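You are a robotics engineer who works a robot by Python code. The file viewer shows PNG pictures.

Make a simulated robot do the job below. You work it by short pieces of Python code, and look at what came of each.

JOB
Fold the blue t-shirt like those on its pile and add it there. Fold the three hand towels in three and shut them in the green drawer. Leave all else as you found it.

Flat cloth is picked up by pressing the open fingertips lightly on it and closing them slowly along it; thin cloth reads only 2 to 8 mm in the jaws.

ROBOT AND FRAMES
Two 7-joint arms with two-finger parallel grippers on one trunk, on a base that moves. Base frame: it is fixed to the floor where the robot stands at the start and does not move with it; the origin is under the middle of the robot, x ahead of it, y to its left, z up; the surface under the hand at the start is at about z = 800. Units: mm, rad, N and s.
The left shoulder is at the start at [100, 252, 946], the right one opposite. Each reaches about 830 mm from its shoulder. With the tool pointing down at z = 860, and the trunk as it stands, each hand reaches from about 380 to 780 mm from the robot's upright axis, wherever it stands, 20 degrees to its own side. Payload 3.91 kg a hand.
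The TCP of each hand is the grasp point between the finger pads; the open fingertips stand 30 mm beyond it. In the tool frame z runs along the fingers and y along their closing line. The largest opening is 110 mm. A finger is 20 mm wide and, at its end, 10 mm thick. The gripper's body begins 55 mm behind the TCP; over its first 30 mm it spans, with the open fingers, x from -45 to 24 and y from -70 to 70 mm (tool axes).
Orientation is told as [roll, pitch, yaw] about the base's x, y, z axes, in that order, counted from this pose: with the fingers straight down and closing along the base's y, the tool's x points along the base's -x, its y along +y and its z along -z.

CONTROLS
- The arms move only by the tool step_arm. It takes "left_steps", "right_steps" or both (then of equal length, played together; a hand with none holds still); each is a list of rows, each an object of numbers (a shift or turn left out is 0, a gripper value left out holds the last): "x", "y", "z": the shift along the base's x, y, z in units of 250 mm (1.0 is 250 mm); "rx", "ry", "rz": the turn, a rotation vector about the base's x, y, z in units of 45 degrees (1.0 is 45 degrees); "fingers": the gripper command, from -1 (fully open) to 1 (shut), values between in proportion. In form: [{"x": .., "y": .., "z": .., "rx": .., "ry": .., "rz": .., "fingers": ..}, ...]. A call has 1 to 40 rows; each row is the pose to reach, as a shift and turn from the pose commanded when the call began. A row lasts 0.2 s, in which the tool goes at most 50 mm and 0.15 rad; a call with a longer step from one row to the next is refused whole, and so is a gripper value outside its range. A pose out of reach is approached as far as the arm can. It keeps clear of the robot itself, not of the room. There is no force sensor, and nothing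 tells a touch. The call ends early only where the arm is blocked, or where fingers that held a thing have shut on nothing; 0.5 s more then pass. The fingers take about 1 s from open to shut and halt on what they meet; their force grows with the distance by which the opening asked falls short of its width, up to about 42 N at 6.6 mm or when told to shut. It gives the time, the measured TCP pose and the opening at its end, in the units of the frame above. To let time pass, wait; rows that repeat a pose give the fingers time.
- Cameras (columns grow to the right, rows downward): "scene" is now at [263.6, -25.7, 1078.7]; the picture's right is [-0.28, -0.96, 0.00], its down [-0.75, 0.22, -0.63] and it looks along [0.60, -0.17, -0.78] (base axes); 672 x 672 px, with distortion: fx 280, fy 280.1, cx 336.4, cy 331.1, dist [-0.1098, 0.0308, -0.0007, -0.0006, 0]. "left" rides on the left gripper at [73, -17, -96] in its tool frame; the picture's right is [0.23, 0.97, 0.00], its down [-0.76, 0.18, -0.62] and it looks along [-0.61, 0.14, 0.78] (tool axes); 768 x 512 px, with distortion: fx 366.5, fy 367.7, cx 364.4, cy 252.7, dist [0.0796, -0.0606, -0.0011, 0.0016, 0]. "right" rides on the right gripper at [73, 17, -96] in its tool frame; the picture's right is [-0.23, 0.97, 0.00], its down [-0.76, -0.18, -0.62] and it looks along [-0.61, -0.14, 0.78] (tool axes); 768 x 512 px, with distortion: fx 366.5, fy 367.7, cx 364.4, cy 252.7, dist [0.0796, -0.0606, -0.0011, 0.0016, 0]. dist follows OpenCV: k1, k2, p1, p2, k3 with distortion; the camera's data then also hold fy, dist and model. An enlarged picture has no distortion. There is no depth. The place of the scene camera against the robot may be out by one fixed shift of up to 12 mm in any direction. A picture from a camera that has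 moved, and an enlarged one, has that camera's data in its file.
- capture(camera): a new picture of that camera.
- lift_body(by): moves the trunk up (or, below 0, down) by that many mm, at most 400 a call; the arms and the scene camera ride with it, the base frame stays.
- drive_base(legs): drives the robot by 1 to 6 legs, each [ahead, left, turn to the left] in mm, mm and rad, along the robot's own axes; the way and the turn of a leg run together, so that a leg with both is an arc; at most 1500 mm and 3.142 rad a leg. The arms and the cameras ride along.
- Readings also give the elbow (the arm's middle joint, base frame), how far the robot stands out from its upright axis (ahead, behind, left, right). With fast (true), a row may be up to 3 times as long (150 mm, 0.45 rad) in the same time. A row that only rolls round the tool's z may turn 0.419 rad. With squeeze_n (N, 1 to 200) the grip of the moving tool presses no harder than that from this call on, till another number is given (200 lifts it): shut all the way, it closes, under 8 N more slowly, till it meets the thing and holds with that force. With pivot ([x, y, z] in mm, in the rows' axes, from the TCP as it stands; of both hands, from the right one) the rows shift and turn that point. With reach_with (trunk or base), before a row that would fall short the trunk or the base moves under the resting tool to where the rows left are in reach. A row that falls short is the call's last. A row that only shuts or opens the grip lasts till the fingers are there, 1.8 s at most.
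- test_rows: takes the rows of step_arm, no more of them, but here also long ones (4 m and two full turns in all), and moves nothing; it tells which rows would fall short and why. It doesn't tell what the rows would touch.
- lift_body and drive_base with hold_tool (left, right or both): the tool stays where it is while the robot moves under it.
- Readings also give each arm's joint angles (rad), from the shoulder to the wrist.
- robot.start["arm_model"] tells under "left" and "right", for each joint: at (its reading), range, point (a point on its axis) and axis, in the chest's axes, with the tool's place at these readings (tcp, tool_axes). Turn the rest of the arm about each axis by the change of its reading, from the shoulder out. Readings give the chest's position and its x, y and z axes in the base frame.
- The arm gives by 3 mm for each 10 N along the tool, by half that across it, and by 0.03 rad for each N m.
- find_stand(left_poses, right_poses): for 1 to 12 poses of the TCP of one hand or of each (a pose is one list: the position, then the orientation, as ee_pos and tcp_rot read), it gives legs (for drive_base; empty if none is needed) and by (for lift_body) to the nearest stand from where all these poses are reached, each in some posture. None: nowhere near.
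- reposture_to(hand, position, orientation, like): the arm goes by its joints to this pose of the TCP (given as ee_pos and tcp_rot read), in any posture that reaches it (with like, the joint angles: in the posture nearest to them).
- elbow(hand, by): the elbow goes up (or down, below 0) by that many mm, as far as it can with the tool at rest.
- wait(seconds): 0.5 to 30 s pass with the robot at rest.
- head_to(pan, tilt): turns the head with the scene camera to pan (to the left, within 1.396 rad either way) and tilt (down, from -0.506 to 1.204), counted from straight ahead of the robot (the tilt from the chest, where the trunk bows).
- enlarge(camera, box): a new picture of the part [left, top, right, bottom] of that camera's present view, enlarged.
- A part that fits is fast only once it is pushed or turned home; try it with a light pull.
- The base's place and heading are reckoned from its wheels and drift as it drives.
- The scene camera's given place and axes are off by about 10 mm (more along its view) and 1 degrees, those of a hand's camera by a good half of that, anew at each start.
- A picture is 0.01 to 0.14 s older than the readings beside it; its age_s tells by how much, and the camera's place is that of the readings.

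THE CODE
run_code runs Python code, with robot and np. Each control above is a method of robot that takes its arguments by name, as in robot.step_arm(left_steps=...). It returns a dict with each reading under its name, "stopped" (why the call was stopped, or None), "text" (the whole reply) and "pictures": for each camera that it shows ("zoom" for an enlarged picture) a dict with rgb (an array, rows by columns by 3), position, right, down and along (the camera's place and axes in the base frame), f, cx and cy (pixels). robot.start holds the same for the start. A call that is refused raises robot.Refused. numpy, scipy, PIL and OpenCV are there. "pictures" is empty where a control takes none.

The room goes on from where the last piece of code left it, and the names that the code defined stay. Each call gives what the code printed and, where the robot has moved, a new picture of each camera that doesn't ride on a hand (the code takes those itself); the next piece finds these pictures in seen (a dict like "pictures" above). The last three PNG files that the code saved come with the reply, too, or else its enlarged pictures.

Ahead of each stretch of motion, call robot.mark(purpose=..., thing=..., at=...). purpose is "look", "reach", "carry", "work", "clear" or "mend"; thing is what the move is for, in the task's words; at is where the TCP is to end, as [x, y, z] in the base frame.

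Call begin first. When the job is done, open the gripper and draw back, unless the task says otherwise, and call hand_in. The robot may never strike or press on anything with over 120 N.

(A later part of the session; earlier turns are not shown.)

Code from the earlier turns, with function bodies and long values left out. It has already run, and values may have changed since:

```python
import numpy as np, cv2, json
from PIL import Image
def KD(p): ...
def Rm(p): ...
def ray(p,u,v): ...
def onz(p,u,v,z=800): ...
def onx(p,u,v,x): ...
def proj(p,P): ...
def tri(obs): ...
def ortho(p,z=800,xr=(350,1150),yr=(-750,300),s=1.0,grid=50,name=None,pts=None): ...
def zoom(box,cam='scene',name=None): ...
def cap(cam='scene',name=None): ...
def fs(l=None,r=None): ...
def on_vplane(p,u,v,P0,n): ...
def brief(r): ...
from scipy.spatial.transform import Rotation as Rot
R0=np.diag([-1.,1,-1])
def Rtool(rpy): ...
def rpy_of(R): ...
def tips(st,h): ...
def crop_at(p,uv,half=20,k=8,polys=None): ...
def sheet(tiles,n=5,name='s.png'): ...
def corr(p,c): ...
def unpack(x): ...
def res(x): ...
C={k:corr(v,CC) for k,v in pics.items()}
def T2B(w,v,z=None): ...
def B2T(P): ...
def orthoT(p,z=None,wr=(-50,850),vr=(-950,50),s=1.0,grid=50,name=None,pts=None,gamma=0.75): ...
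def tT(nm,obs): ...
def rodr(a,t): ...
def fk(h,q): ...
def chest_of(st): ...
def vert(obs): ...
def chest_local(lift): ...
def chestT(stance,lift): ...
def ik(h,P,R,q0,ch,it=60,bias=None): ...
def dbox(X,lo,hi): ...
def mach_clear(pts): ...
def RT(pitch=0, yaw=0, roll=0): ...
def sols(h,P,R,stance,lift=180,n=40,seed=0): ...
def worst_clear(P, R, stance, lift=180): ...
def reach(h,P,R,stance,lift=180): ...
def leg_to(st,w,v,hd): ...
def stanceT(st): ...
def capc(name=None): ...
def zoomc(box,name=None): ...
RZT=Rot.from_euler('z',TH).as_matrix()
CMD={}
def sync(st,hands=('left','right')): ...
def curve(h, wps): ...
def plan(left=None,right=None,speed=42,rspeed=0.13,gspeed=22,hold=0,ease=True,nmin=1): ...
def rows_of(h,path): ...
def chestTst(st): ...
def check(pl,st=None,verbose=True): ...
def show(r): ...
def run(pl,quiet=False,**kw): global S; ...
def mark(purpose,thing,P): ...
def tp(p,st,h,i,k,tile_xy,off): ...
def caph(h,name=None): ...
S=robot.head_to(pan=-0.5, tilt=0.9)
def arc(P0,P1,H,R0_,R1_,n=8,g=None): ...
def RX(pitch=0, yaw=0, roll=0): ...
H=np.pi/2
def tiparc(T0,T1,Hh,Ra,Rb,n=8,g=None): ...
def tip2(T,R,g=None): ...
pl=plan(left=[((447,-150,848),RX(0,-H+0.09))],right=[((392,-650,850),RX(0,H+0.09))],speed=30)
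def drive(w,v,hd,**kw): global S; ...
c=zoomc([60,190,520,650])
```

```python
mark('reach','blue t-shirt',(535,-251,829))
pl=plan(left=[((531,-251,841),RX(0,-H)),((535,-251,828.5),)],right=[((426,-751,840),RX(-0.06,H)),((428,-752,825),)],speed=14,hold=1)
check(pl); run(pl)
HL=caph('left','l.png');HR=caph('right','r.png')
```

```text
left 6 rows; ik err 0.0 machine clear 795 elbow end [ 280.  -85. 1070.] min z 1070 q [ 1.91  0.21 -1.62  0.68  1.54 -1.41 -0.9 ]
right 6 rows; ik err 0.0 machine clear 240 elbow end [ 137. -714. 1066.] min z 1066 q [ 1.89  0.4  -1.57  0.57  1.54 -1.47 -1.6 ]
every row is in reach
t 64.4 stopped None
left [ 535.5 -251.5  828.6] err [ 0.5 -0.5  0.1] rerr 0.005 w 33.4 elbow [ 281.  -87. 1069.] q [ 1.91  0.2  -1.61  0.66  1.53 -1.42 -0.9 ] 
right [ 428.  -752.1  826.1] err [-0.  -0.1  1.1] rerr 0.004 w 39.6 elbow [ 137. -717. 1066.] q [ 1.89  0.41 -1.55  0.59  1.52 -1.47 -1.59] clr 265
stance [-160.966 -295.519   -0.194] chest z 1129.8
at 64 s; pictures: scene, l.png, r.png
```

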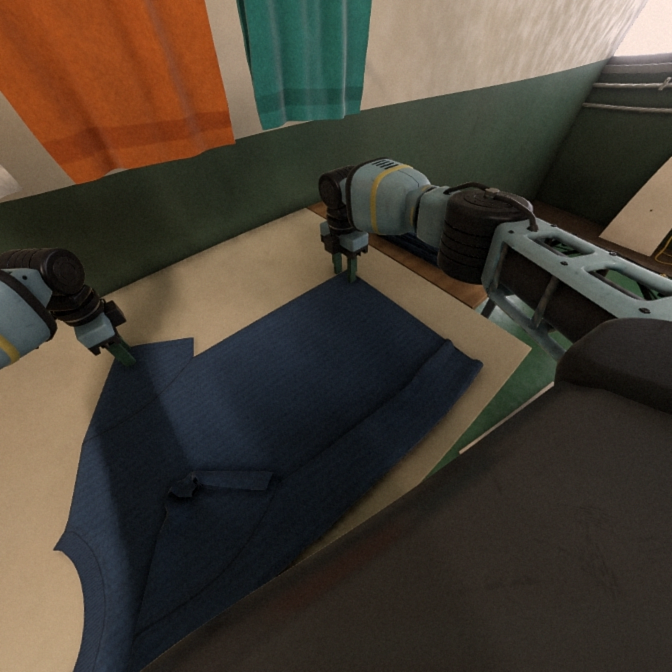

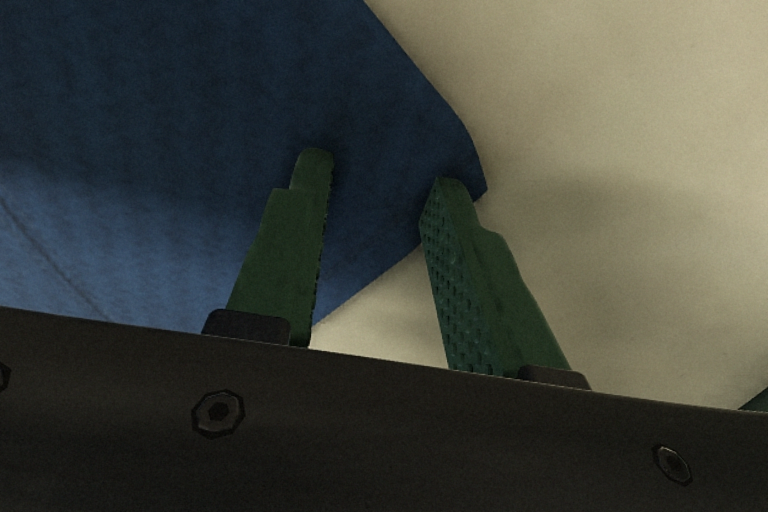

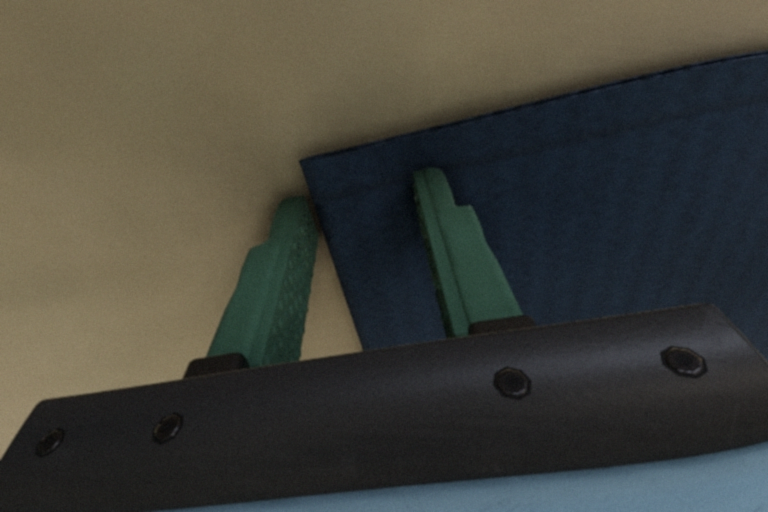

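```python
def zerr(h): return S[h+'_ee_pos'][2]-CMD[h][0][2]
def press(hands=('left','right'),want=2.6,maxn=3,step=3.2):
    for i in range(maxn):
        wp={}
        for h in hands:
            e=zerr(h)
            if e<want-0.7: wp[h]=[(CMD[h][0]-[0,0,step if e<0.8 else want-e],)]
        if not wp: break
        run(plan(**wp,ease=False,hold=1),quiet=True)
    print('press',{h:(round(S[h+'_ee_pos'][2],1),round(zerr(h),1)) for h in hands})
def pinch(**shift):
    wp={h:[(CMD[h][0]+np.array(d,float),None,0)] for h,d in shift.items()}
    run(plan(**wp,gspeed=6,ease=False,hold=1))
press()
pinch(left=(-5,0,0),right=(-8,0,0))
HL=caph('left','l.png');HR=caph('right','r.png')
c=zoomc([60,190,520,650]); orthoT(c,z=801,name='o1.png',s=1.1);
```

```text
press {'left': (827.0, np.float64(2.5)), 'right': (826.0, np.float64(2.5))}
t 67.6 stopped None
left [ 531.5 -251.5  827.2] err [ 1.5 -0.5  2.7] rerr 0.005 w 2.6 elbow [ 280.  -80. 1068.] q [ 1.91  0.22 -1.61  0.71  1.53 -1.41 -0.88] 
right [ 421.  -752.3  826.5] err [ 1.  -0.3  3. ] rerr 0.002 w 5.4 elbow [ 129. -730. 1066.] q [ 1.89  0.45 -1.55  0.67  1.52 -1.47 -1.55] clr 259
stance [-160.966 -295.519   -0.194] chest z 1129.8
at 68 s; pictures: scene, l.png, r.png, o1.png
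```

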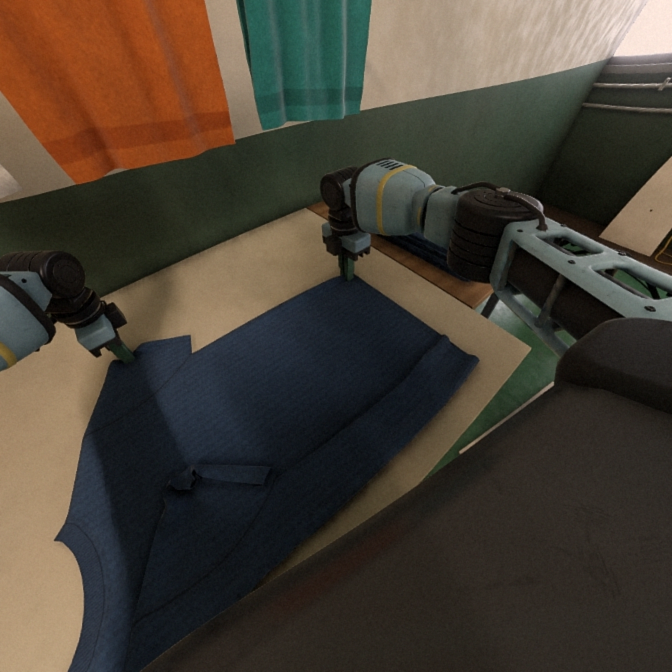

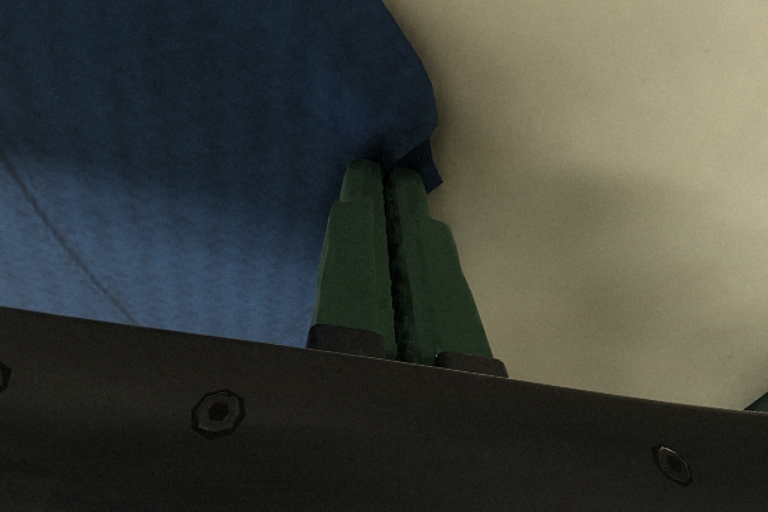

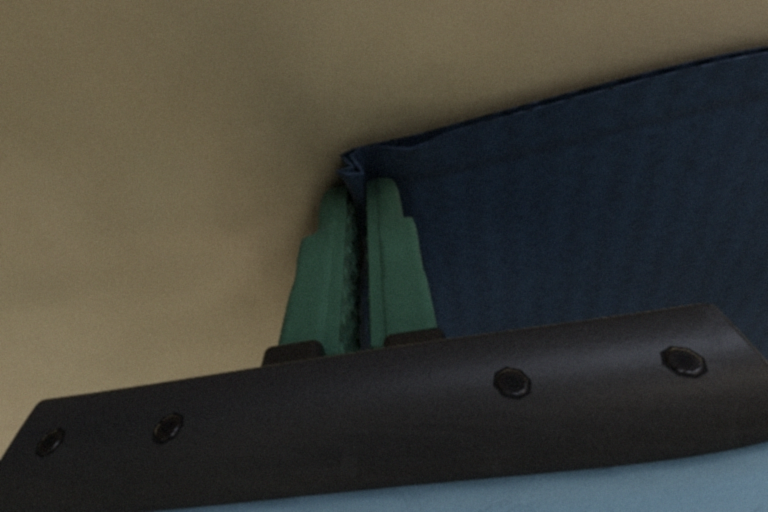

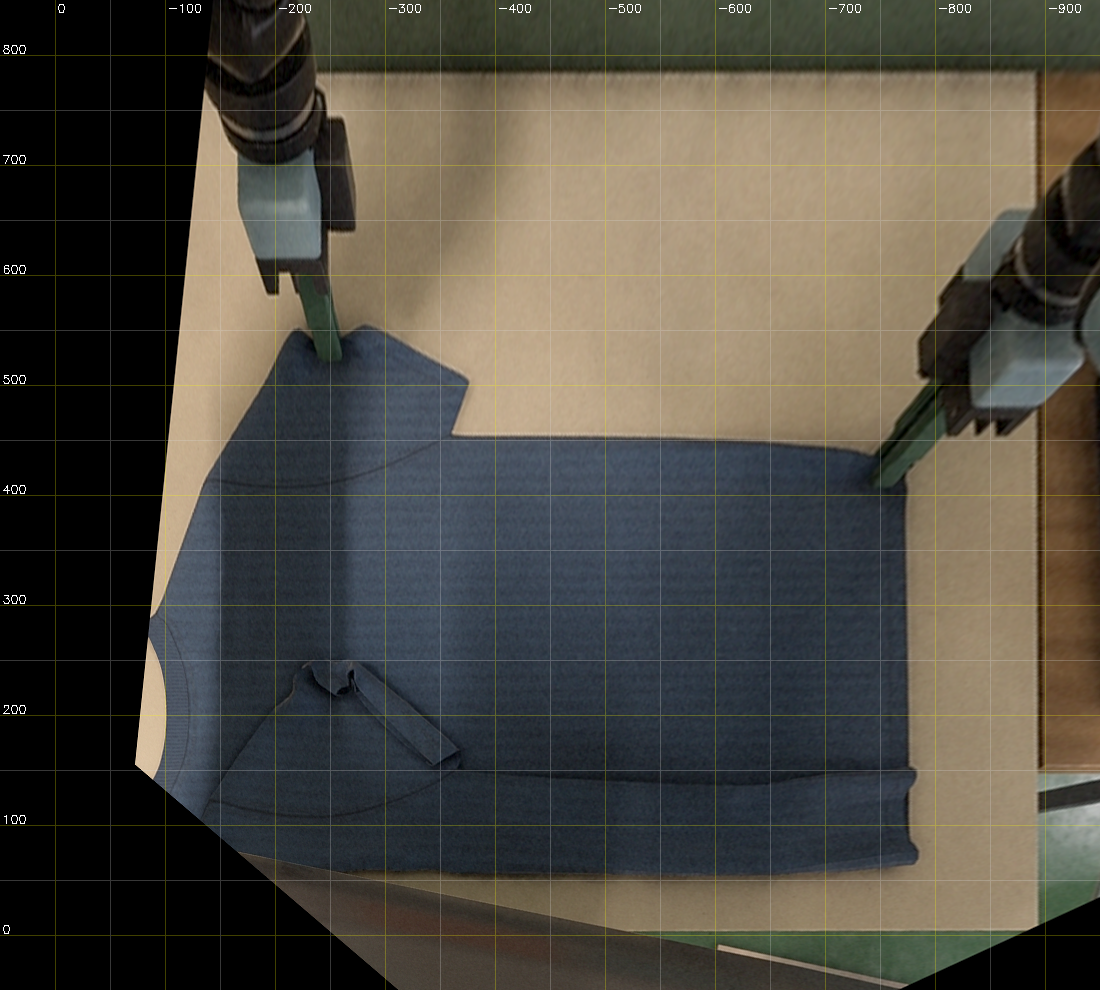

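```python
def tiparc2(T0,T1,Hh,pitches,yaw,g=None):
    n=len(pitches); A=arc(T0,T1,Hh,R0,R0,n); return [tip2(P,RX(p,yaw),g) for (P,_,_),p in zip(A,pitches)]
pl=plan(left=tiparc2((531,-251,798),(180,-251,818),125,[0.4,0.6,0.68,0.68,0.65,0.58,0.5,0.45],-H),
        right=tiparc2((419,-752,797),(287,-752,807),55,[0.05,0.16,0.26,0.35,0.42,0.48,0.52,0.55],H),speed=30)
check(pl)
mark('work','blue t-shirt',(167,-251,845))
run(pl)
HR=caph('right','r.png')
c=zoomc([60,190,520,650],'z.png'); orthoT(c,z=803,name='o1.png',s=1.1);
```

```text
left 19 rows; ik err 16.9 machine clear 663 elbow end [ 285.  -47. 1124.] min z 1071 q [ 2.12  0.31 -2.07  2.48  0.93 -1.59  0.89]
right 19 rows; ik err 0.0 machine clear 32 elbow end [ -96. -880. 1078.] min z 1066 q [ 1.72  1.28 -1.57  1.99  0.98 -0.87 -0.86]
left hand would fall short: row 16, 17, 18 (row 16: joint 4 at its end (1 is at the shoulder); short by 29.0 mm and 0.035 rad; another posture of the arm reaches the last pose; with reach_with the robot looks for a place from which the rows are in reach)
t 71.4 stopped None
left [ 215.7 -252.9  920.1] err [48.8 -1.9 75.1] rerr 0.11 w 2.5 elbow [ 279.    2. 1136.] q [ 2.13  0.47 -1.8   2.51  1.01 -1.76  0.66] 
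right [ 284.1 -752.2  858.2] err [12.8 -0.2 25.6] rerr 0.044 w 4.8 elbow [ -83. -879. 1085.] q [ 1.78  1.25 -1.54  1.96  1.1  -0.96 -0.92] clr 44
stance [-160.966 -295.519   -0.194] chest z 1130.5
at 72 s; pictures: scene, r.png, z.png, o1.png
```

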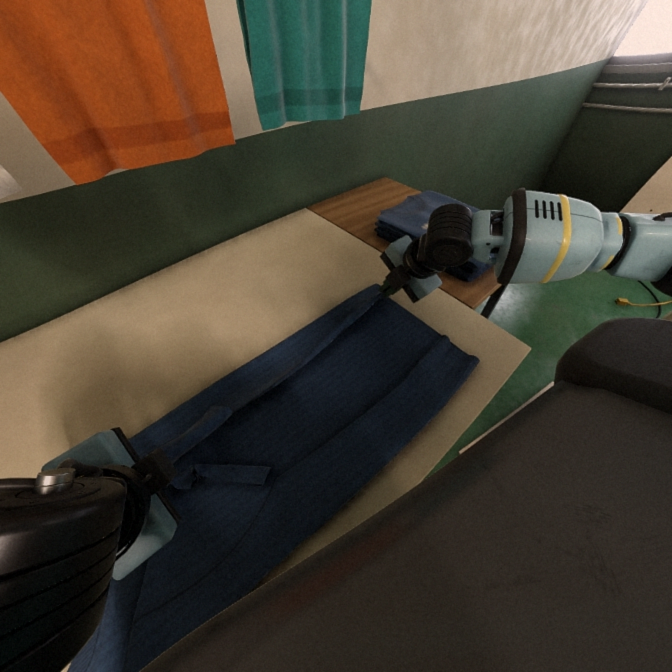

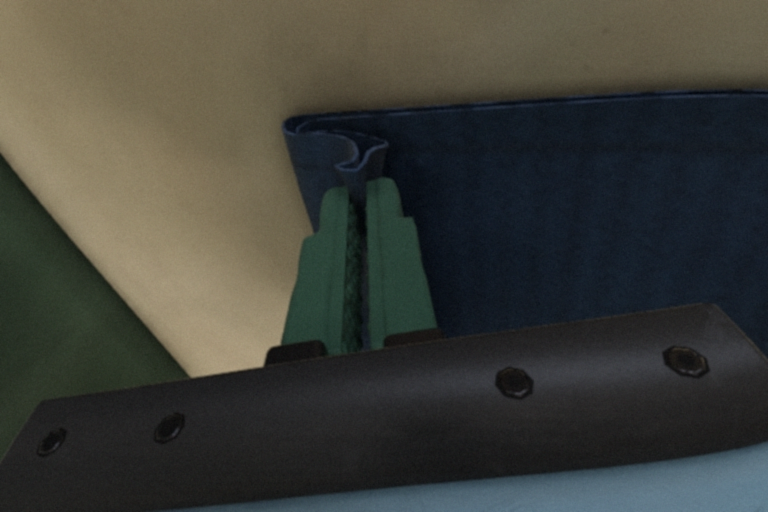

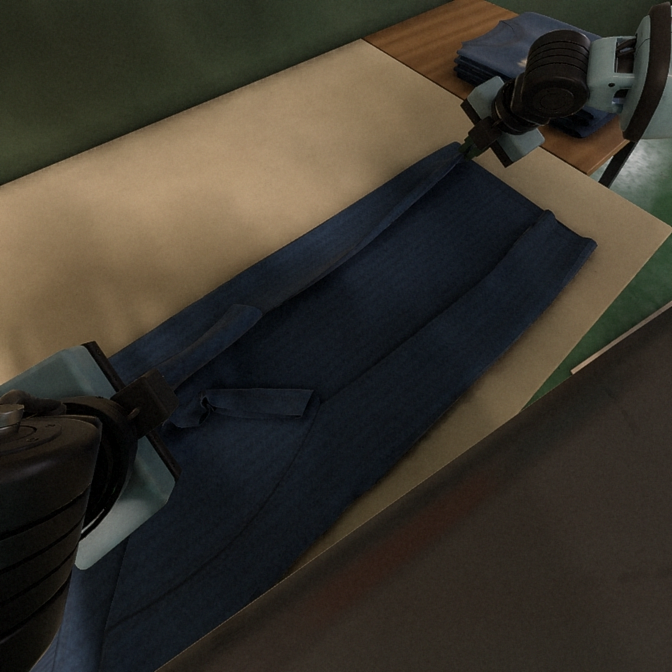

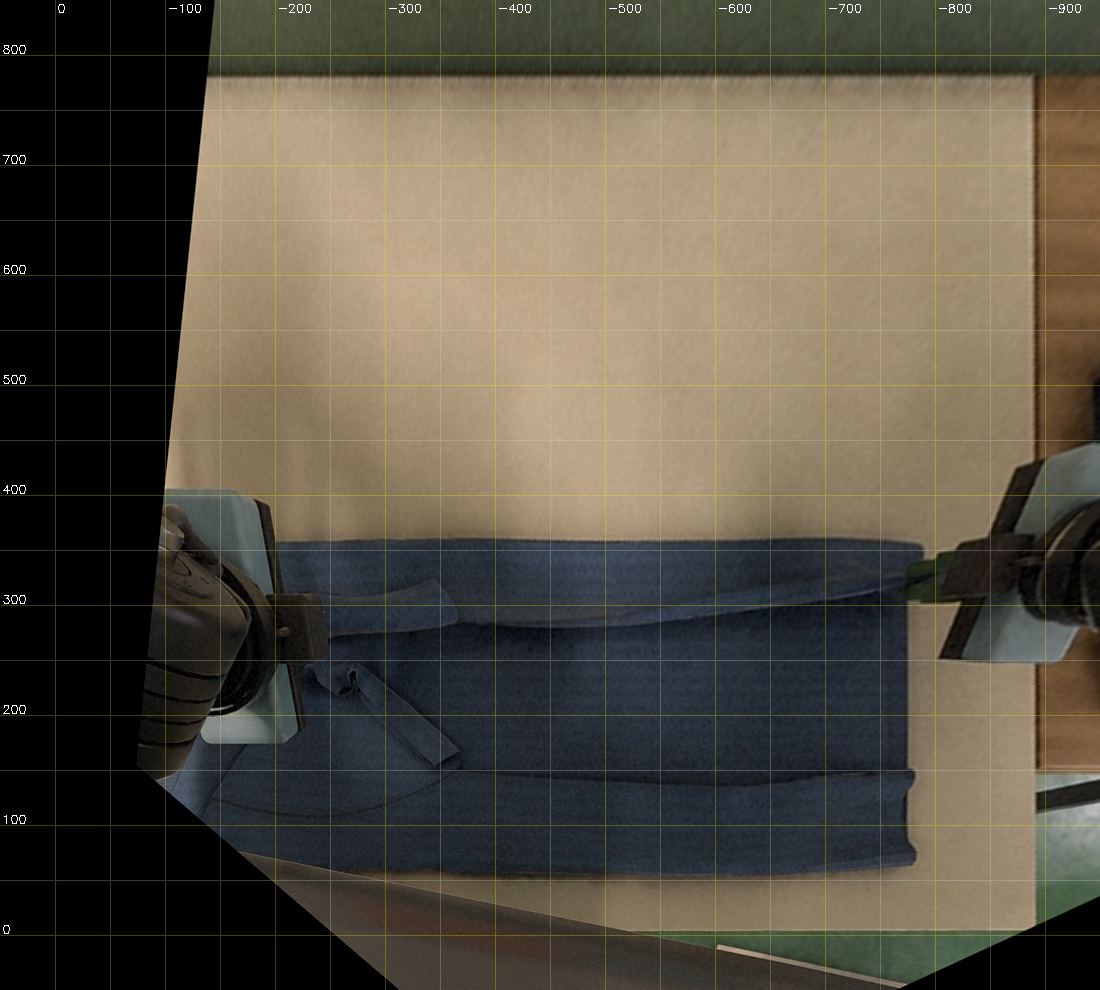

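```python
print(S['text'][:400])
sync(S)
def ok(pl):
    n=max(len(p) for p in pl.values())
    t=robot.test_rows(**{h+'_steps':rows_of(h,p[:40]) for h,p in pl.items()})['text']
    return 'every row is in reach' in t and 'short' not in t, t
def go(pl,minclr=15,quiet=False,verbose=False,**kw):
    o,t=ok(pl); ch=chestTst(S); cl=1e9
    if 'right' in pl:
        q=np.array(S['right_joint angles'])
        for P,R,g in pl['right']:
            q,e,pts=ik('right',P,R,q,ch); cl=min(cl,mach_clear(pts))
    if verbose: check(pl)
    if not o or cl<minclr: raise RuntimeError(f'not run: {t}; clear {cl:.0f}')
    r=run(pl,quiet=quiet,**kw)
    for h in pl:
        if np.linalg.norm(B2T(r[h+'_ee_pos'])-CMD[h][0])>9:
            print(r['text'][:500]); sync(r,pl.keys()); raise RuntimeError('fell short')
    return r
print(robot.test_rows(left_steps=[dict(x=0)])['text'])
pl=plan(left=[tip2((205,-251,862),RX(0.33,-H)),tip2((181,-251,819),RX(0.2,-H))],right=[tip2((292,-752,820),RX(0.53,H)),tip2((284,-752,807),RX(0.55,H))],speed=25)
go(pl,verbose=True)
c=zoomc([60,190,520,650]); orthoT(c,z=803,name='o1.png',s=1.1);
```

```text
time_s: 71.4
left_ee_pos: [703.6, -43.2, 920.1]
left_tcp_rot: [0.56, 0.004, -1.473]
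left_width: 2.5
left_joint angles: [2.131, 0.471, -1.801, 2.508, 1.012, -1.759, 0.665]
left_elbow: [742.0, 217.1, 1136.0]
left hand out of reach, approached as far as the arm can: row 16 (row 16: joint 4 at its end (1 is at the shoulder); short by 29.0 mm and 0.035 rad)
right_ee_pos: [820.0, -533.5, 858.2]
right_tc
every row is in reach
left 6 rows; ik err 0.0 machine clear 681 elbow end [ 273.   22. 1083.] min z 1083 q [ 1.96  0.53 -1.82  2.43  1.11 -1.55  0.57]
right 6 rows; ik err 0.0 machine clear 30 elbow end [ -98. -880. 1080.] min z 1080 q [ 1.72  1.29 -1.57  2.    0.97 -0.86 -0.85]
every row is in reach
t 74.1 stopped None
left [ 175.4 -251.1  848.8] err [ 0.4 -0.1  0.4] rerr 0.003 w 2.4 elbow [ 272.   23. 1079.] q [ 1.95  0.54 -1.81  2.43  1.11 -1.56  0.56] 
right [ 267.7 -752.1  832.1] err [-0.6 -0.1 -0.5] rerr 0.005 w 4.8 elbow [ -99. -880. 1079.] q [ 1.71  1.29 -1.56  2.    0.97 -0.86 -0.86] clr 28
stance [-161.066 -295.509   -0.194] chest z 1130.6
at 74 s; pictures: scene, o1.png
```

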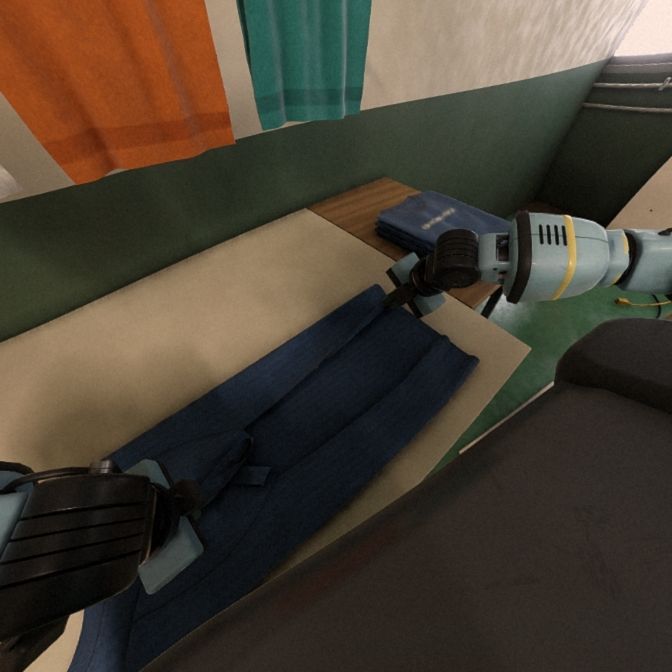

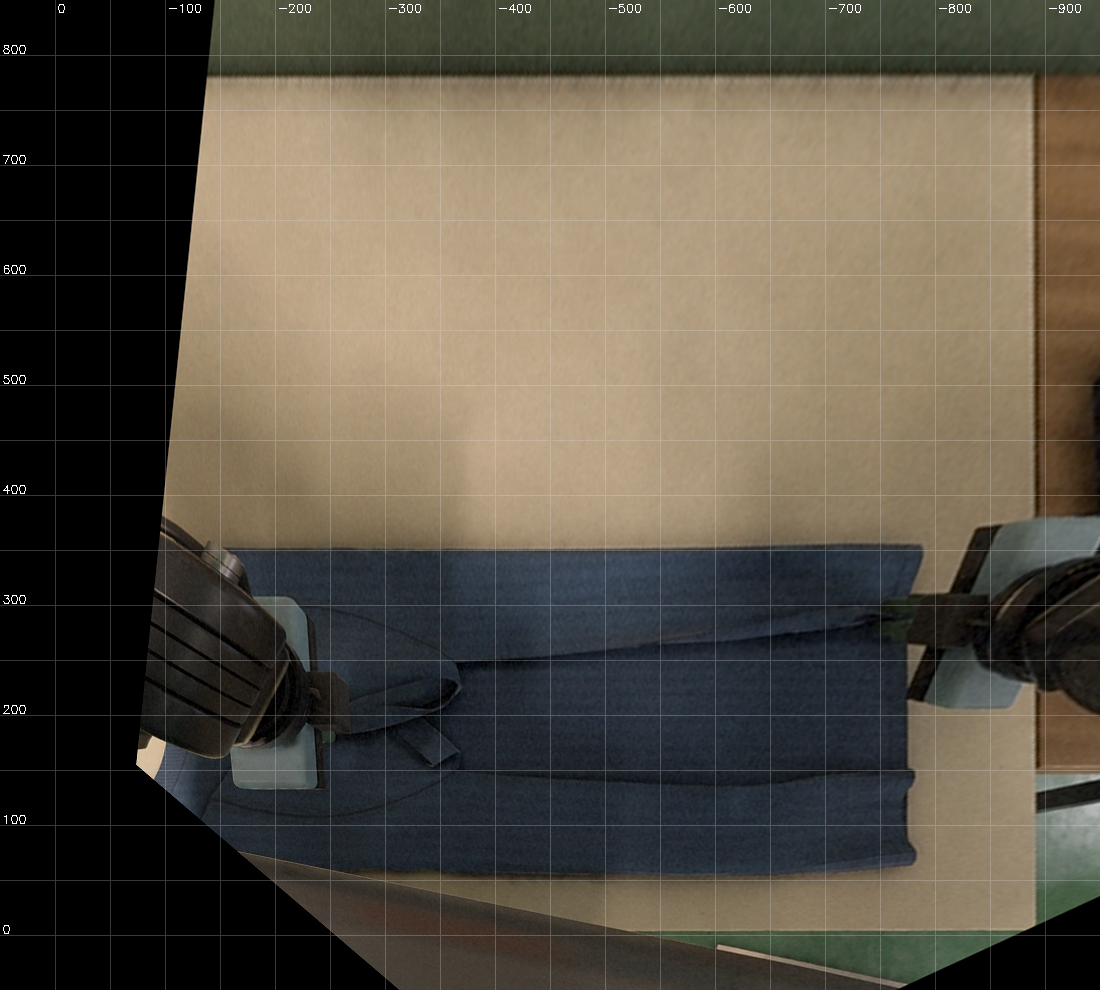

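```python
pl=plan(left=[tip2((171,-251,818),RX(0.16,-H),0),tip2((161,-251,819),RX(0.12,-H),24),tip2((142,-251,821),RX(0.03,-H),28),tip2((160,-262,860),RX(0,-H),34)],
        right=[tip2((272,-752,807),RX(0.5,H),0),tip2((262,-752,809),RX(0.46,H),24),tip2((238,-752,811),RX(0.33,H),28),tip2((245,-745,850),RX(0.15,H),34)],speed=14,gspeed=10)
mark('clear','blue t-shirt',(160,-262,890))
go(pl,verbose=True)
c=zoomc([60,190,520,650],'z.png'); orthoT(c,z=803,name='o1.png',s=1.1);
HL=caph('left','l.png')
```

```text
left 10 rows; ik err 0.0 machine clear 690 elbow end [ 274.   24. 1098.] min z 1072 q [ 1.99  0.54 -1.66  2.38  1.44 -1.53  0.47]
right 10 rows; ik err 0.0 machine clear 23 elbow end [ -66. -875. 1096.] min z 1081 q [ 1.88  1.2  -1.52  1.94  1.39 -1.36 -1.02]
every row is in reach
t 76.9 stopped None
left [ 160.  -262.   890.8] err [-0.  -0.   0.8] rerr 0.006 w 33.5 elbow [ 274.   26. 1098.] q [ 2.    0.55 -1.66  2.38  1.44 -1.52  0.47] 
right [ 239.8 -745.3  879.9] err [-0.8 -0.3  0.2] rerr 0.006 w 34.5 elbow [ -67. -876. 1098.] q [ 1.91  1.21 -1.54  1.94  1.4  -1.35 -1.03] clr 59
stance [-161.066 -295.509   -0.194] chest z 1128.8
at 77 s; pictures: scene, z.png, o1.png, l.png
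```

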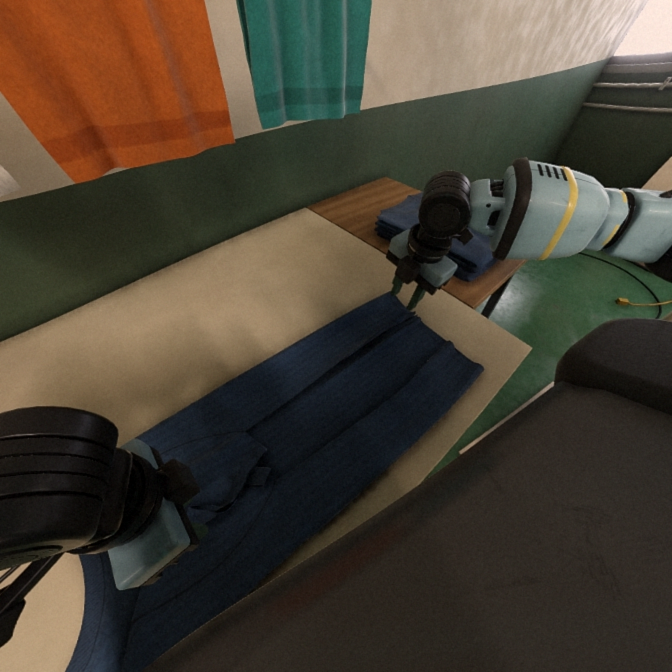

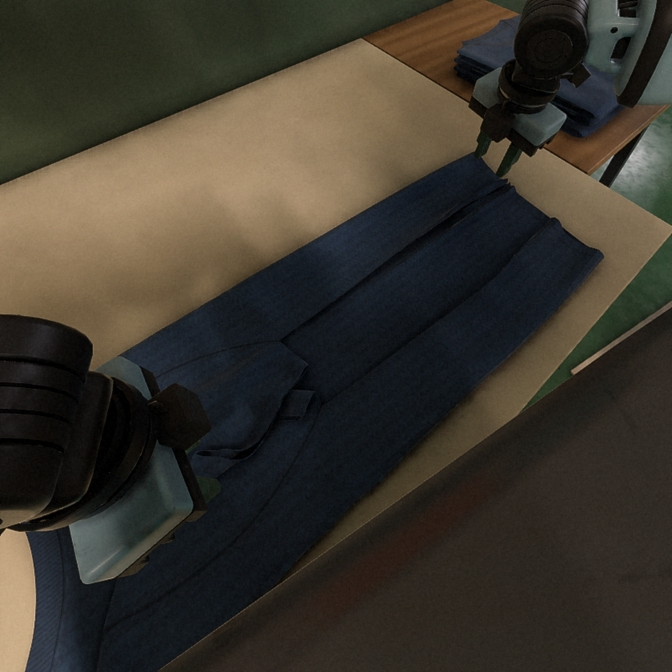

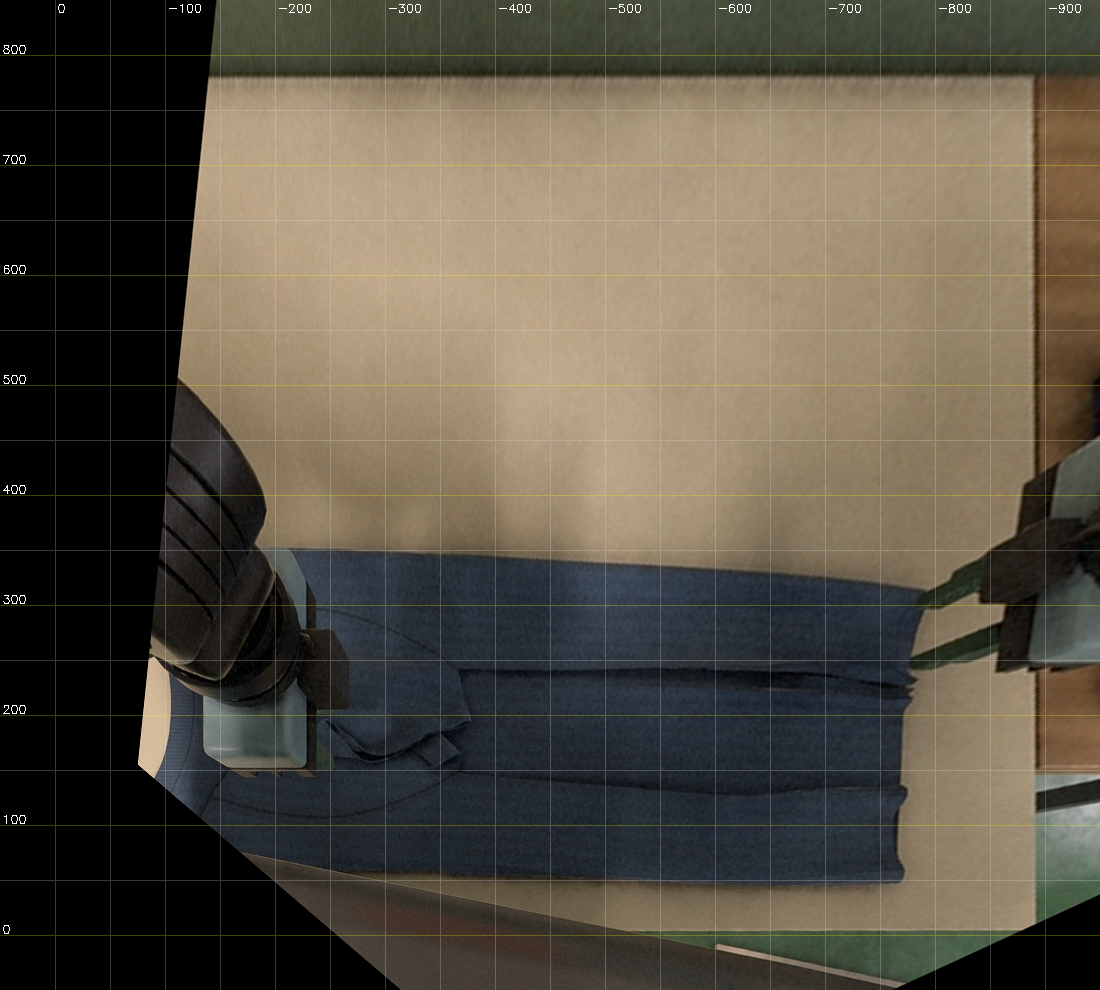

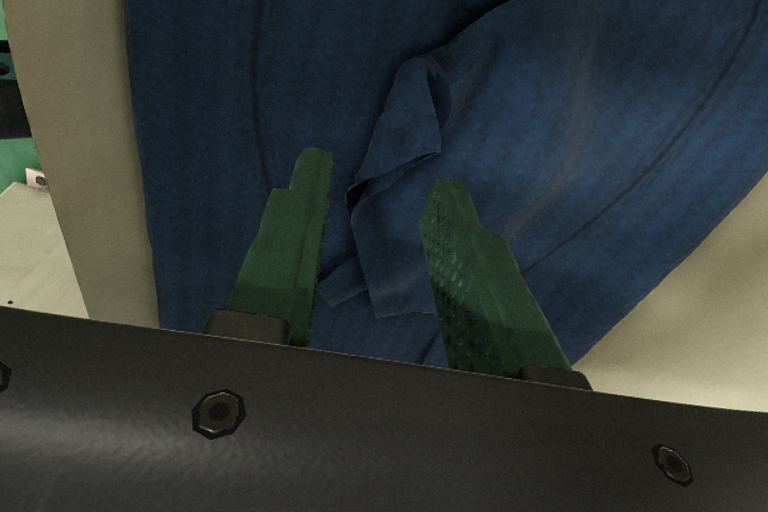

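```python
def rel(P,R,st_to,st_from=None):
    # pose to take now so that it becomes (P,R) when the base has gone to st_to
    a=stanceT(S) if st_from is None else st_from; Rz=Rot.from_euler('z',a[2]-st_to[2]).as_matrix()
    return Rz@(np.array(P,float)-[st_to[0],st_to[1],0])+[a[0],a[1],0],Rz@R
def drive_clear(st_to):
    a=np.array(stanceT(S)); pl_=fk('right',S['right_joint angles'])[2]; lift=S['trunk travel left (down, up)'][0]*-1-205
    out=[]
    for s in np.linspace(0,1,11):
        c,Rc=chestT(a+(np.array(st_to)-a)*s,lift); out.append(mach_clear(c+pl_@Rc.T))
    return min(out)
ST=(-232,-405,-0.35)
Pl,Rl=rel((80,-755,870),RX(0,0),ST); Pr,Rr=rel((288,-770,870),RX(0,0),ST)
print(Pl,Pr)
mark('reach','blue t-shirt',(80,-760,830))
pl=plan(left=[(Pl,Rl,44)],right=[(Pr,Rr,44)],rspeed=0.14)
go(pl,verbose=True)
print(drive_clear(ST)); assert drive_clear(ST)>30
drive(*ST)
S=robot.head_to(pan=-0.2,tilt=0.95)
c=capc(); orthoT(c,z=803,name='o1.png',s=1.1,wr=(-50,600));
HL=caph('left','l.png');HR=caph('right','r.png')
```

```text
[ 201.524 -592.784  870.   ] [ 409.329 -575.285  870.   ]
left 14 rows; ik err 93.9 machine clear 473 elbow end [ 222. -253. 1091.] min z 1073 q [ 1.98 -0.33 -1.67  1.19  1.52 -1.42  1.88]
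right 14 rows; ik err 0.0 machine clear 70 elbow end [ 137. -719. 1075.] min z 1075 q [ 1.92  0.41 -1.5   1.2   1.44 -1.54  0.43]
left hand would fall short: row 12, 13, 14 (row 12: the arm would meet the robot's body; short by 11.0 mm and 0.052 rad; no clear posture reaches the last pose from here; it does with the base -71.0 mm ahead and -71.0 to the left; it does with the tool turned by [-0.262, -0.07, 0.0] rad about the base axes; with reach_with the robot looks for a place from which the rows are in reach)
Traceback (most recent call last):
  File "code49", line 16, in <module>
    go(pl,verbose=True)
    ~~^^^^^^^^^^^^^^^^^
  File "code47", line 14, in go
    if not o or cl<minclr: raise RuntimeError(f'not run: {t}; clear {cl:.0f}')
                           ^^^^^^^^^^^^^^^^^^^^^^^^^^^^^^^^^^^^^^^^^^^^^^^^^^^
RuntimeError: not run: left hand would fall short: row 12, 13, 14 (row 12: the arm would meet the robot's body; short by 11.0 mm and 0.052 rad; no clear posture reaches the last pose from here; it does with the base -71.0 mm ahead and -71.0 to the left; it does with the tool turned by [-0.262, -0.07, 0.0] rad about the base axes; with reach_with the robot looks for a place from which the rows are in reach); clear 70
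at 77 s; pictures: scene
```

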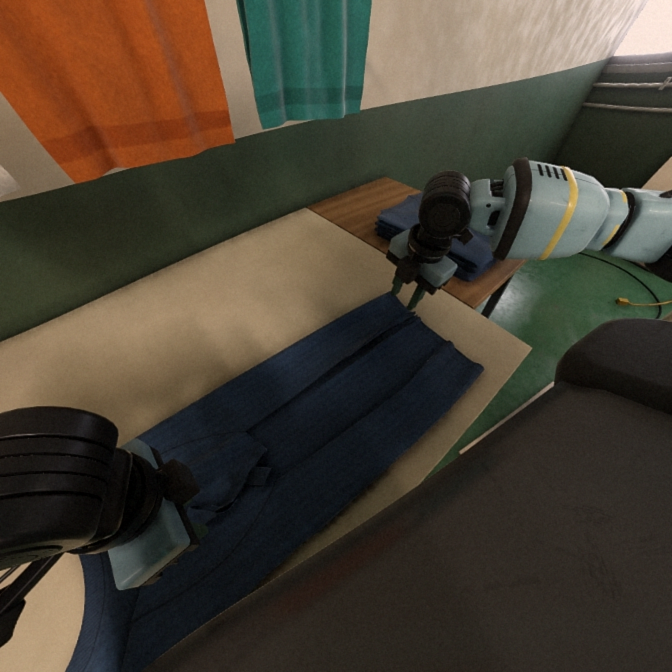

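```python
def vtest(st_to,left=None,right=None):
    # ask find_stand whether these table poses are reached from stance st_to (poses are mapped to where I stand now)
    kw={}
    for h,ps in (('left',left),('right',right)):
        if ps:
            out=[]
            for P,R in ps:
                P2,R2=rel(P,R,st_to); out.append([float(a) for a in T2B(*P2)]+[float(a) for a in rpy_of(RZT@R2)])
            kw[h+'_poses']=out
    return robot.find_stand(**kw)['text'].replace('\n',' ')
for ST in [(-232,-420,-0.55),(-220,-450,-0.5),(-210,-420,-0.6)]:
    Pl,Rl=rel((80,-760,860),RX(0,0),ST); Pr,Rr=rel((288,-772,860),RX(0,0),ST)
    pl=plan(left=[(Pl,Rl,44),(Pl-[0,0,32],)],right=[(Pr,Rr,44),(Pr-[0,0,32],)],rspeed=0.14)
    print(ST,Pl.round(),Pr.round(),vtest(ST,[((80,-760,830),RX(0,0))],[((288,-772,830),RX(0,0))])); check(pl)
```

```text
(-232, -420, -0.55) [ 250. -505.  860.] [ 449. -444.  860.] legs: [[75.0, -75.0, 0.0], [0.0, 0.0, 0.262]] by: 0.0
left 17 rows; ik err 0.0 machine clear 549 elbow end [ 247. -198. 1050.] min z 1050 q [ 1.86 -0.14 -1.63  1.3   1.38 -1.48  2.01]
right 17 rows; ik err 0.0 machine clear 79 elbow end [ 177. -585. 1055.] min z 1055 q [ 1.86 -0.01 -1.51  0.76  1.39 -1.47  0.22]
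left hand would fall short: row 14, 15 (row 14: the arm would meet the other arm; short by 5.0 mm and 0.105 rad; another posture of the arm reaches the last pose; with reach_with the robot looks for a place from which the rows are in reach)
(-220, -450, -0.5) [ 218. -501.  860.] [ 420. -450.  860.] legs: [[75.0, -75.0, 0.0], [0.0, 0.0, 0.262]] by: 0.0
left 16 rows; ik err 0.0 machine clear 530 elbow end [ 248. -195. 1047.] min z 1047 q [ 1.85 -0.13 -1.64  1.41  1.36 -1.5   2.07]
right 16 rows; ik err 0.0 machine clear 79 elbow end [ 169. -626. 1050.] min z 1050 q [ 1.85  0.11 -1.52  1.02  1.37 -1.49  0.4 ]
every row is in reach
(-210, -420, -0.6) [ 240. -493.  860.] [ 435. -422.  860.] legs: [[75.0, -75.0, 0.0], [0.0, 0.0, 0.262]] by: 0.0
left 17 rows; ik err 0.0 machine clear 550 elbow end [ 252. -186. 1048.] min z 1048 q [ 1.85 -0.11 -1.63  1.39  1.37 -1.49  2.11]
right 17 rows; ik err 0.0 machine clear 79 elbow end [ 176. -586. 1053.] min z 1053 q [ 1.86 -0.01 -1.52  0.85  1.38 -1.48  0.26]
left hand would fall short: row 14, 15 (row 14: the arm would meet the other arm; short by 4.0 mm and 0.07 rad; another posture of the arm reaches the last pose; with reach_with the robot looks for a place from which the rows are in reach)
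at 77 s; pictures: scene
```

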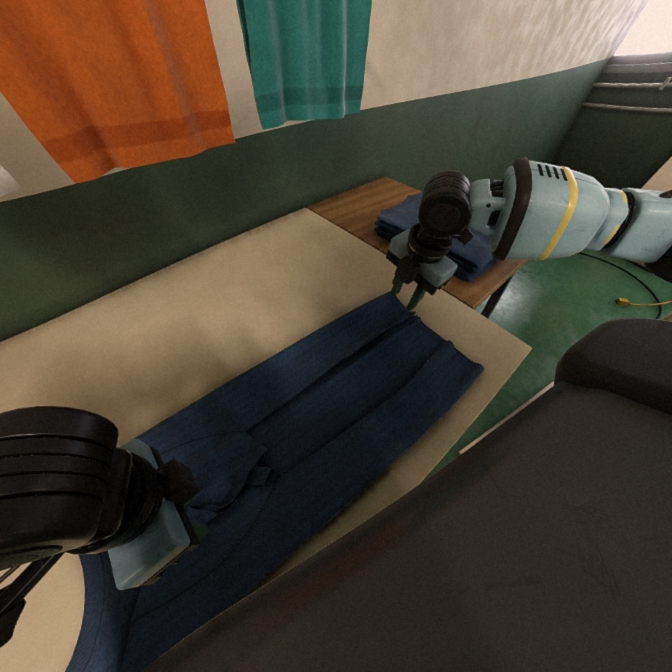

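```python
def vrows(st_to,left=None,right=None):
    kw={}
    for h,ps in (('left',left),('right',right)):
        if ps: kw[h+'_steps']=rows_of(h,[rel(P,R,st_to)+(40,) for P,R in ps])
    return robot.test_rows(**kw)['text']
def simclear(st_to,ps,q0=None,lift=180):
    q=np.array(S['right_joint angles'] if q0 is None else q0); ch=chestT(st_to,lift); cl=[]
    for P,R in ps:
        q,e,pts=ik('right',P,R,q,ch); cl.append(round(mach_clear(pts)) if e<2 else -999)
    return cl
def hem_path(w0,w1,v0,v1,Hh,leans,pitch=None):
    n=len(leans); A=arc((w0,v0,800),(w1,v1,822),Hh,R0,R0,n)
    return [tip2(P,RX(0 if pitch is None else pitch[i],0,r))[:2] for i,((P,_,_),r) in enumerate(zip(A,leans))]
leans=[0,-0.05,-0.1,-0.15,-0.2,-0.27,-0.34,-0.4,-0.45,-0.5]
LPth=[((80,-758,870),RX()),((80,-758,830),RX())]+hem_path(80,98,-750,-125,210,leans)
RPth=[((288,-772,870),RX()),((288,-772,830),RX())]+hem_path(288,308,-765,-125,210,leans)
for ST in [(-230,-500,-0.35),(-250,-520,-0.25),(-220,-480,-0.4),(-260,-540,-0.15),(-200,-520,-0.35),(-240,-490,-0.3)]:
    t=vrows(ST,LPth,RPth); print(ST,simclear(ST,RPth[:7]),t[:330].replace('\n',' | '))
```

```text
(-230, -500, -0.35) [28, 30, 38, 55, 67, -999, -999] left hand would fall short: row 7, 8, 9, 10, 11, 12 (row 7: joint 4 at its end (1 is at the shoulder); short by 42.0 mm and 0.017 rad; another posture of the arm reaches the last pose; with reach_with the robot looks for a place from which the rows are in reach) | right hand would fall short: row 6, 7, 8, 9, 10, 11, 12 (row 6: the
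(-250, -520, -0.25) [18, 19, 26, 39, 48, 48, -999] left hand would fall short: row 8, 9, 10, 11, 12 (row 8: joint 4 at its end (1 is at the shoulder); short by 68.0 mm and 0.052 rad; another posture of the arm reaches the last pose; with reach_with the robot looks for a place from which the rows are in reach) | right hand would fall short: row 6, 7, 8, 9, 10, 11, 12 (row 6: the ar
(-220, -480, -0.4) [42, 44, 51, 69, 88, -999, -999] left hand would fall short: row 7, 8, 9, 10, 11, 12 (row 7: joint 4 at its end (1 is at the shoulder); short by 57.0 mm and 0.035 rad; another posture of the arm reaches the last pose; with reach_with the robot looks for a place from which the rows are in reach) | right hand would fall short: row 6, 7, 8, 9, 10, 11, 12 (row 6: the
(-260, -540, -0.15) [7, 8, 14, 28, 33, 33, -999] right hand would fall short: row 6, 7, 8, 9, 10, 11, 12 (row 6: the arm would meet the robot's body; short by 16.0 mm and 0.0 rad; no clear posture reaches the last pose from here; it does with the base 0.0 mm ahead and 450.0 to the left; with reach_with the robot looks for a place from which the rows are in reach)
(-200, -520, -0.35) [23, 23, 29, 43, 53, 53, -999] left hand would fall short: row 6, 7, 8, 9, 10, 11, 12 (row 6: the arm would meet the robot's body; short by 28.0 mm and 0.017 rad; another posture of the arm reaches the last pose; with reach_with the robot looks for a place from which the rows are in reach) | right hand would fall short: row 6, 7, 8, 9, 10, 11, 12 (row 6: the ar
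(-240, -490, -0.3) [34, 36, 43, 62, 77, 77, -999] left hand would fall short: row 8, 9, 10, 11, 12 (row 8: joint 4 at its end (1 is at the shoulder); short by 87.0 mm and 0.07 rad; another posture of the arm reaches the last pose; with reach_with the robot looks for a place from which the rows are in reach) | right hand would fall short: row 6, 7, 8, 9, 10, 11, 12 (row 6: the arm
at 77 s; pictures: scene
```

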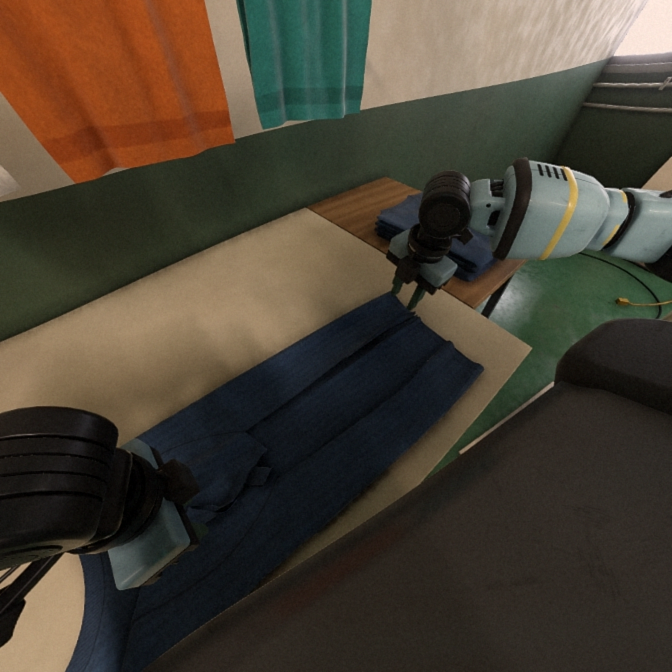

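```python
ST=(-240,-490,-0.3)
Pl,Rl=rel((80,-750,868),RX(0,0),ST); Pr,Rr=rel((288,-765,868),RX(0,0),ST)
print(Pl,Pr)
mark('reach','blue t-shirt',(80,-758,830))
pl=plan(left=[(Pl,Rl,44)],right=[(Pr,Rr,44)],rspeed=0.14)
go(pl,verbose=True)
print(drive_clear(ST)); assert drive_clear(ST)>25
drive(*ST)
S=robot.head_to(pan=-0.05,tilt=0.95)
c=capc(); orthoT(c,z=803,name='o1.png',s=1.1,wr=(-50,600));
HL=caph('left','l.png');HR=caph('right','r.png')
```

```text
[ 184.647 -520.193  868.   ] [ 393.066 -513.102  868.   ]
left 14 rows; ik err 0.0 machine clear 493 elbow end [ 241. -217. 1064.] min z 1064 q [ 1.89 -0.2  -1.59  1.44  1.4  -1.57  1.96]
right 14 rows; ik err 0.0 machine clear 70 elbow end [ 147. -699. 1069.] min z 1069 q [ 1.9   0.34 -1.49  1.29  1.42 -1.55  0.64]
every row is in reach
t 80.2 stopped None
left [ 184.3 -520.   868.1] err [-0.3  0.2  0.1] rerr 0.005 w 42.5 elbow [ 241. -217. 1067.] q [ 1.9  -0.21 -1.6   1.44  1.42 -1.56  1.96] 
right [ 393.  -512.7  867.8] err [-0.1  0.4 -0.2] rerr 0.008 w 43.5 elbow [ 148. -698. 1069.] q [ 1.9   0.34 -1.49  1.29  1.41 -1.55  0.63] clr 274
stance [-160.966 -295.519   -0.194] chest z 1129.5
39.04874828461979
t 82.7 stopped None
left [  76.8 -751.2  868.3] err [0. 0. 0.] rerr 0.0 w 42.5 elbow [ 165. -457. 1067.] q [ 1.9  -0.2  -1.6   1.44  1.41 -1.56  1.96] 
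right [ 284.4 -766.8  867.5] err [0. 0. 0.] rerr 0.0 w 43.5 elbow [  20. -925. 1069.] q [ 1.9   0.34 -1.49  1.29  1.41 -1.55  0.63] clr 35
stance [-245.406 -489.051   -0.305] chest z 1129.9
at 84 s; pictures: scene, o1.png, l.png, r.png
```

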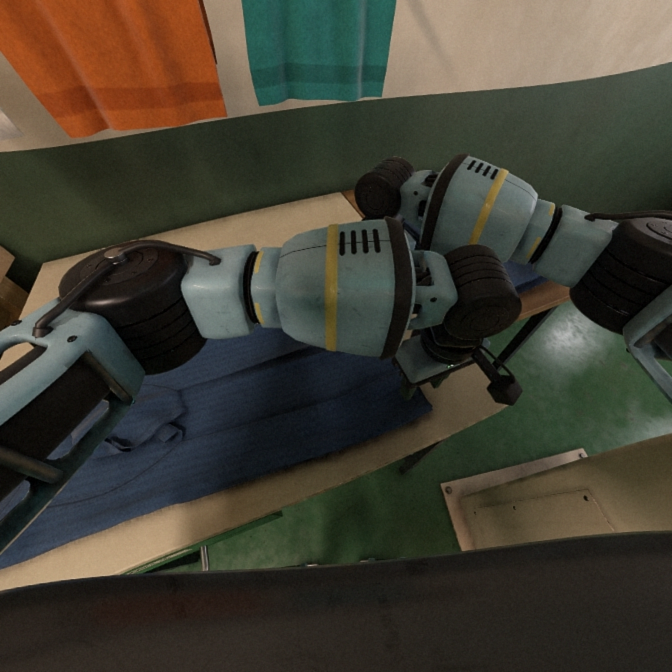

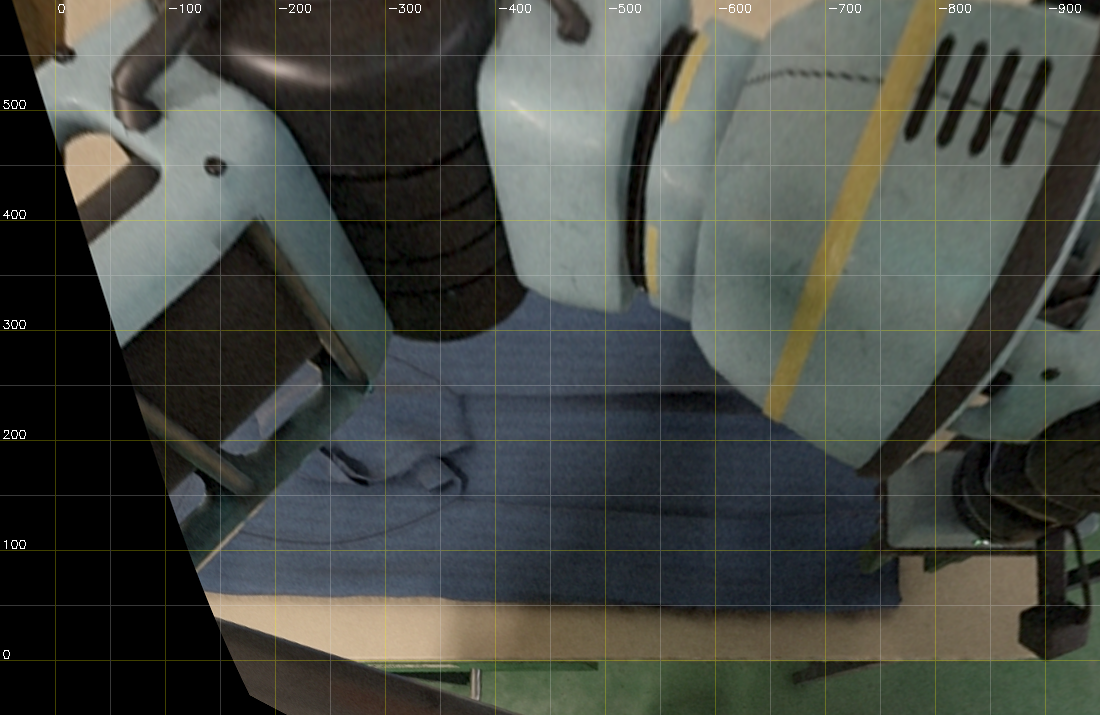

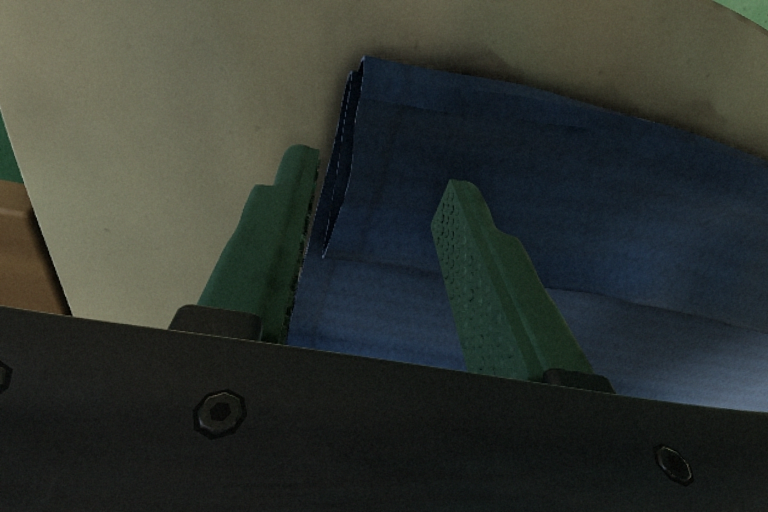

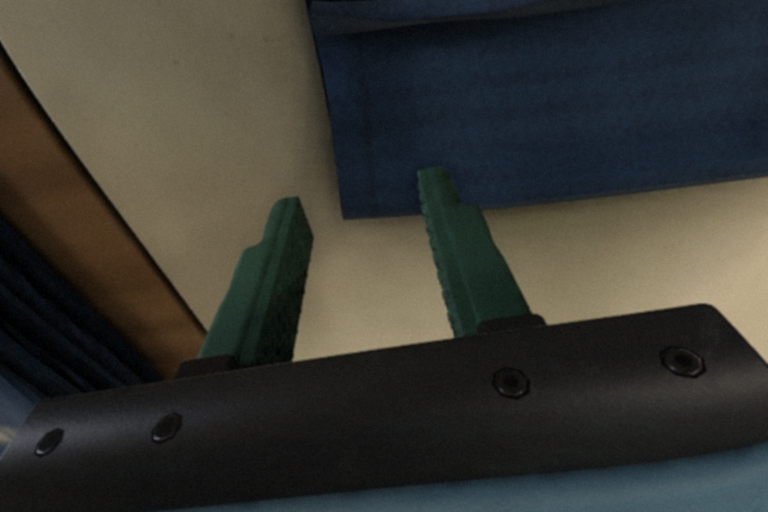

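```python
def hands_ortho(z=803,half=110,s=2.6,name='o1.png',hs=('left','right')):
    ims=[]
    for h in hs:
        p=caph(h); P,R,g=CMD[h]; T=P+30*R[:,2]; w=S[h+'_width']
        ims.append(orthoT(p,z=z,wr=(round(T[0])-half,round(T[0])+half),vr=(round(T[1])-half,round(T[1])+half),s=s,grid=10,pts=[T+R[:,1]*w/2,T-R[:,1]*w/2],gamma=0.6))
    Image.fromarray(np.hstack(ims)).save(name)
hands_ortho(z=802)
```

```text
at 84 s; pictures: o1.png
```

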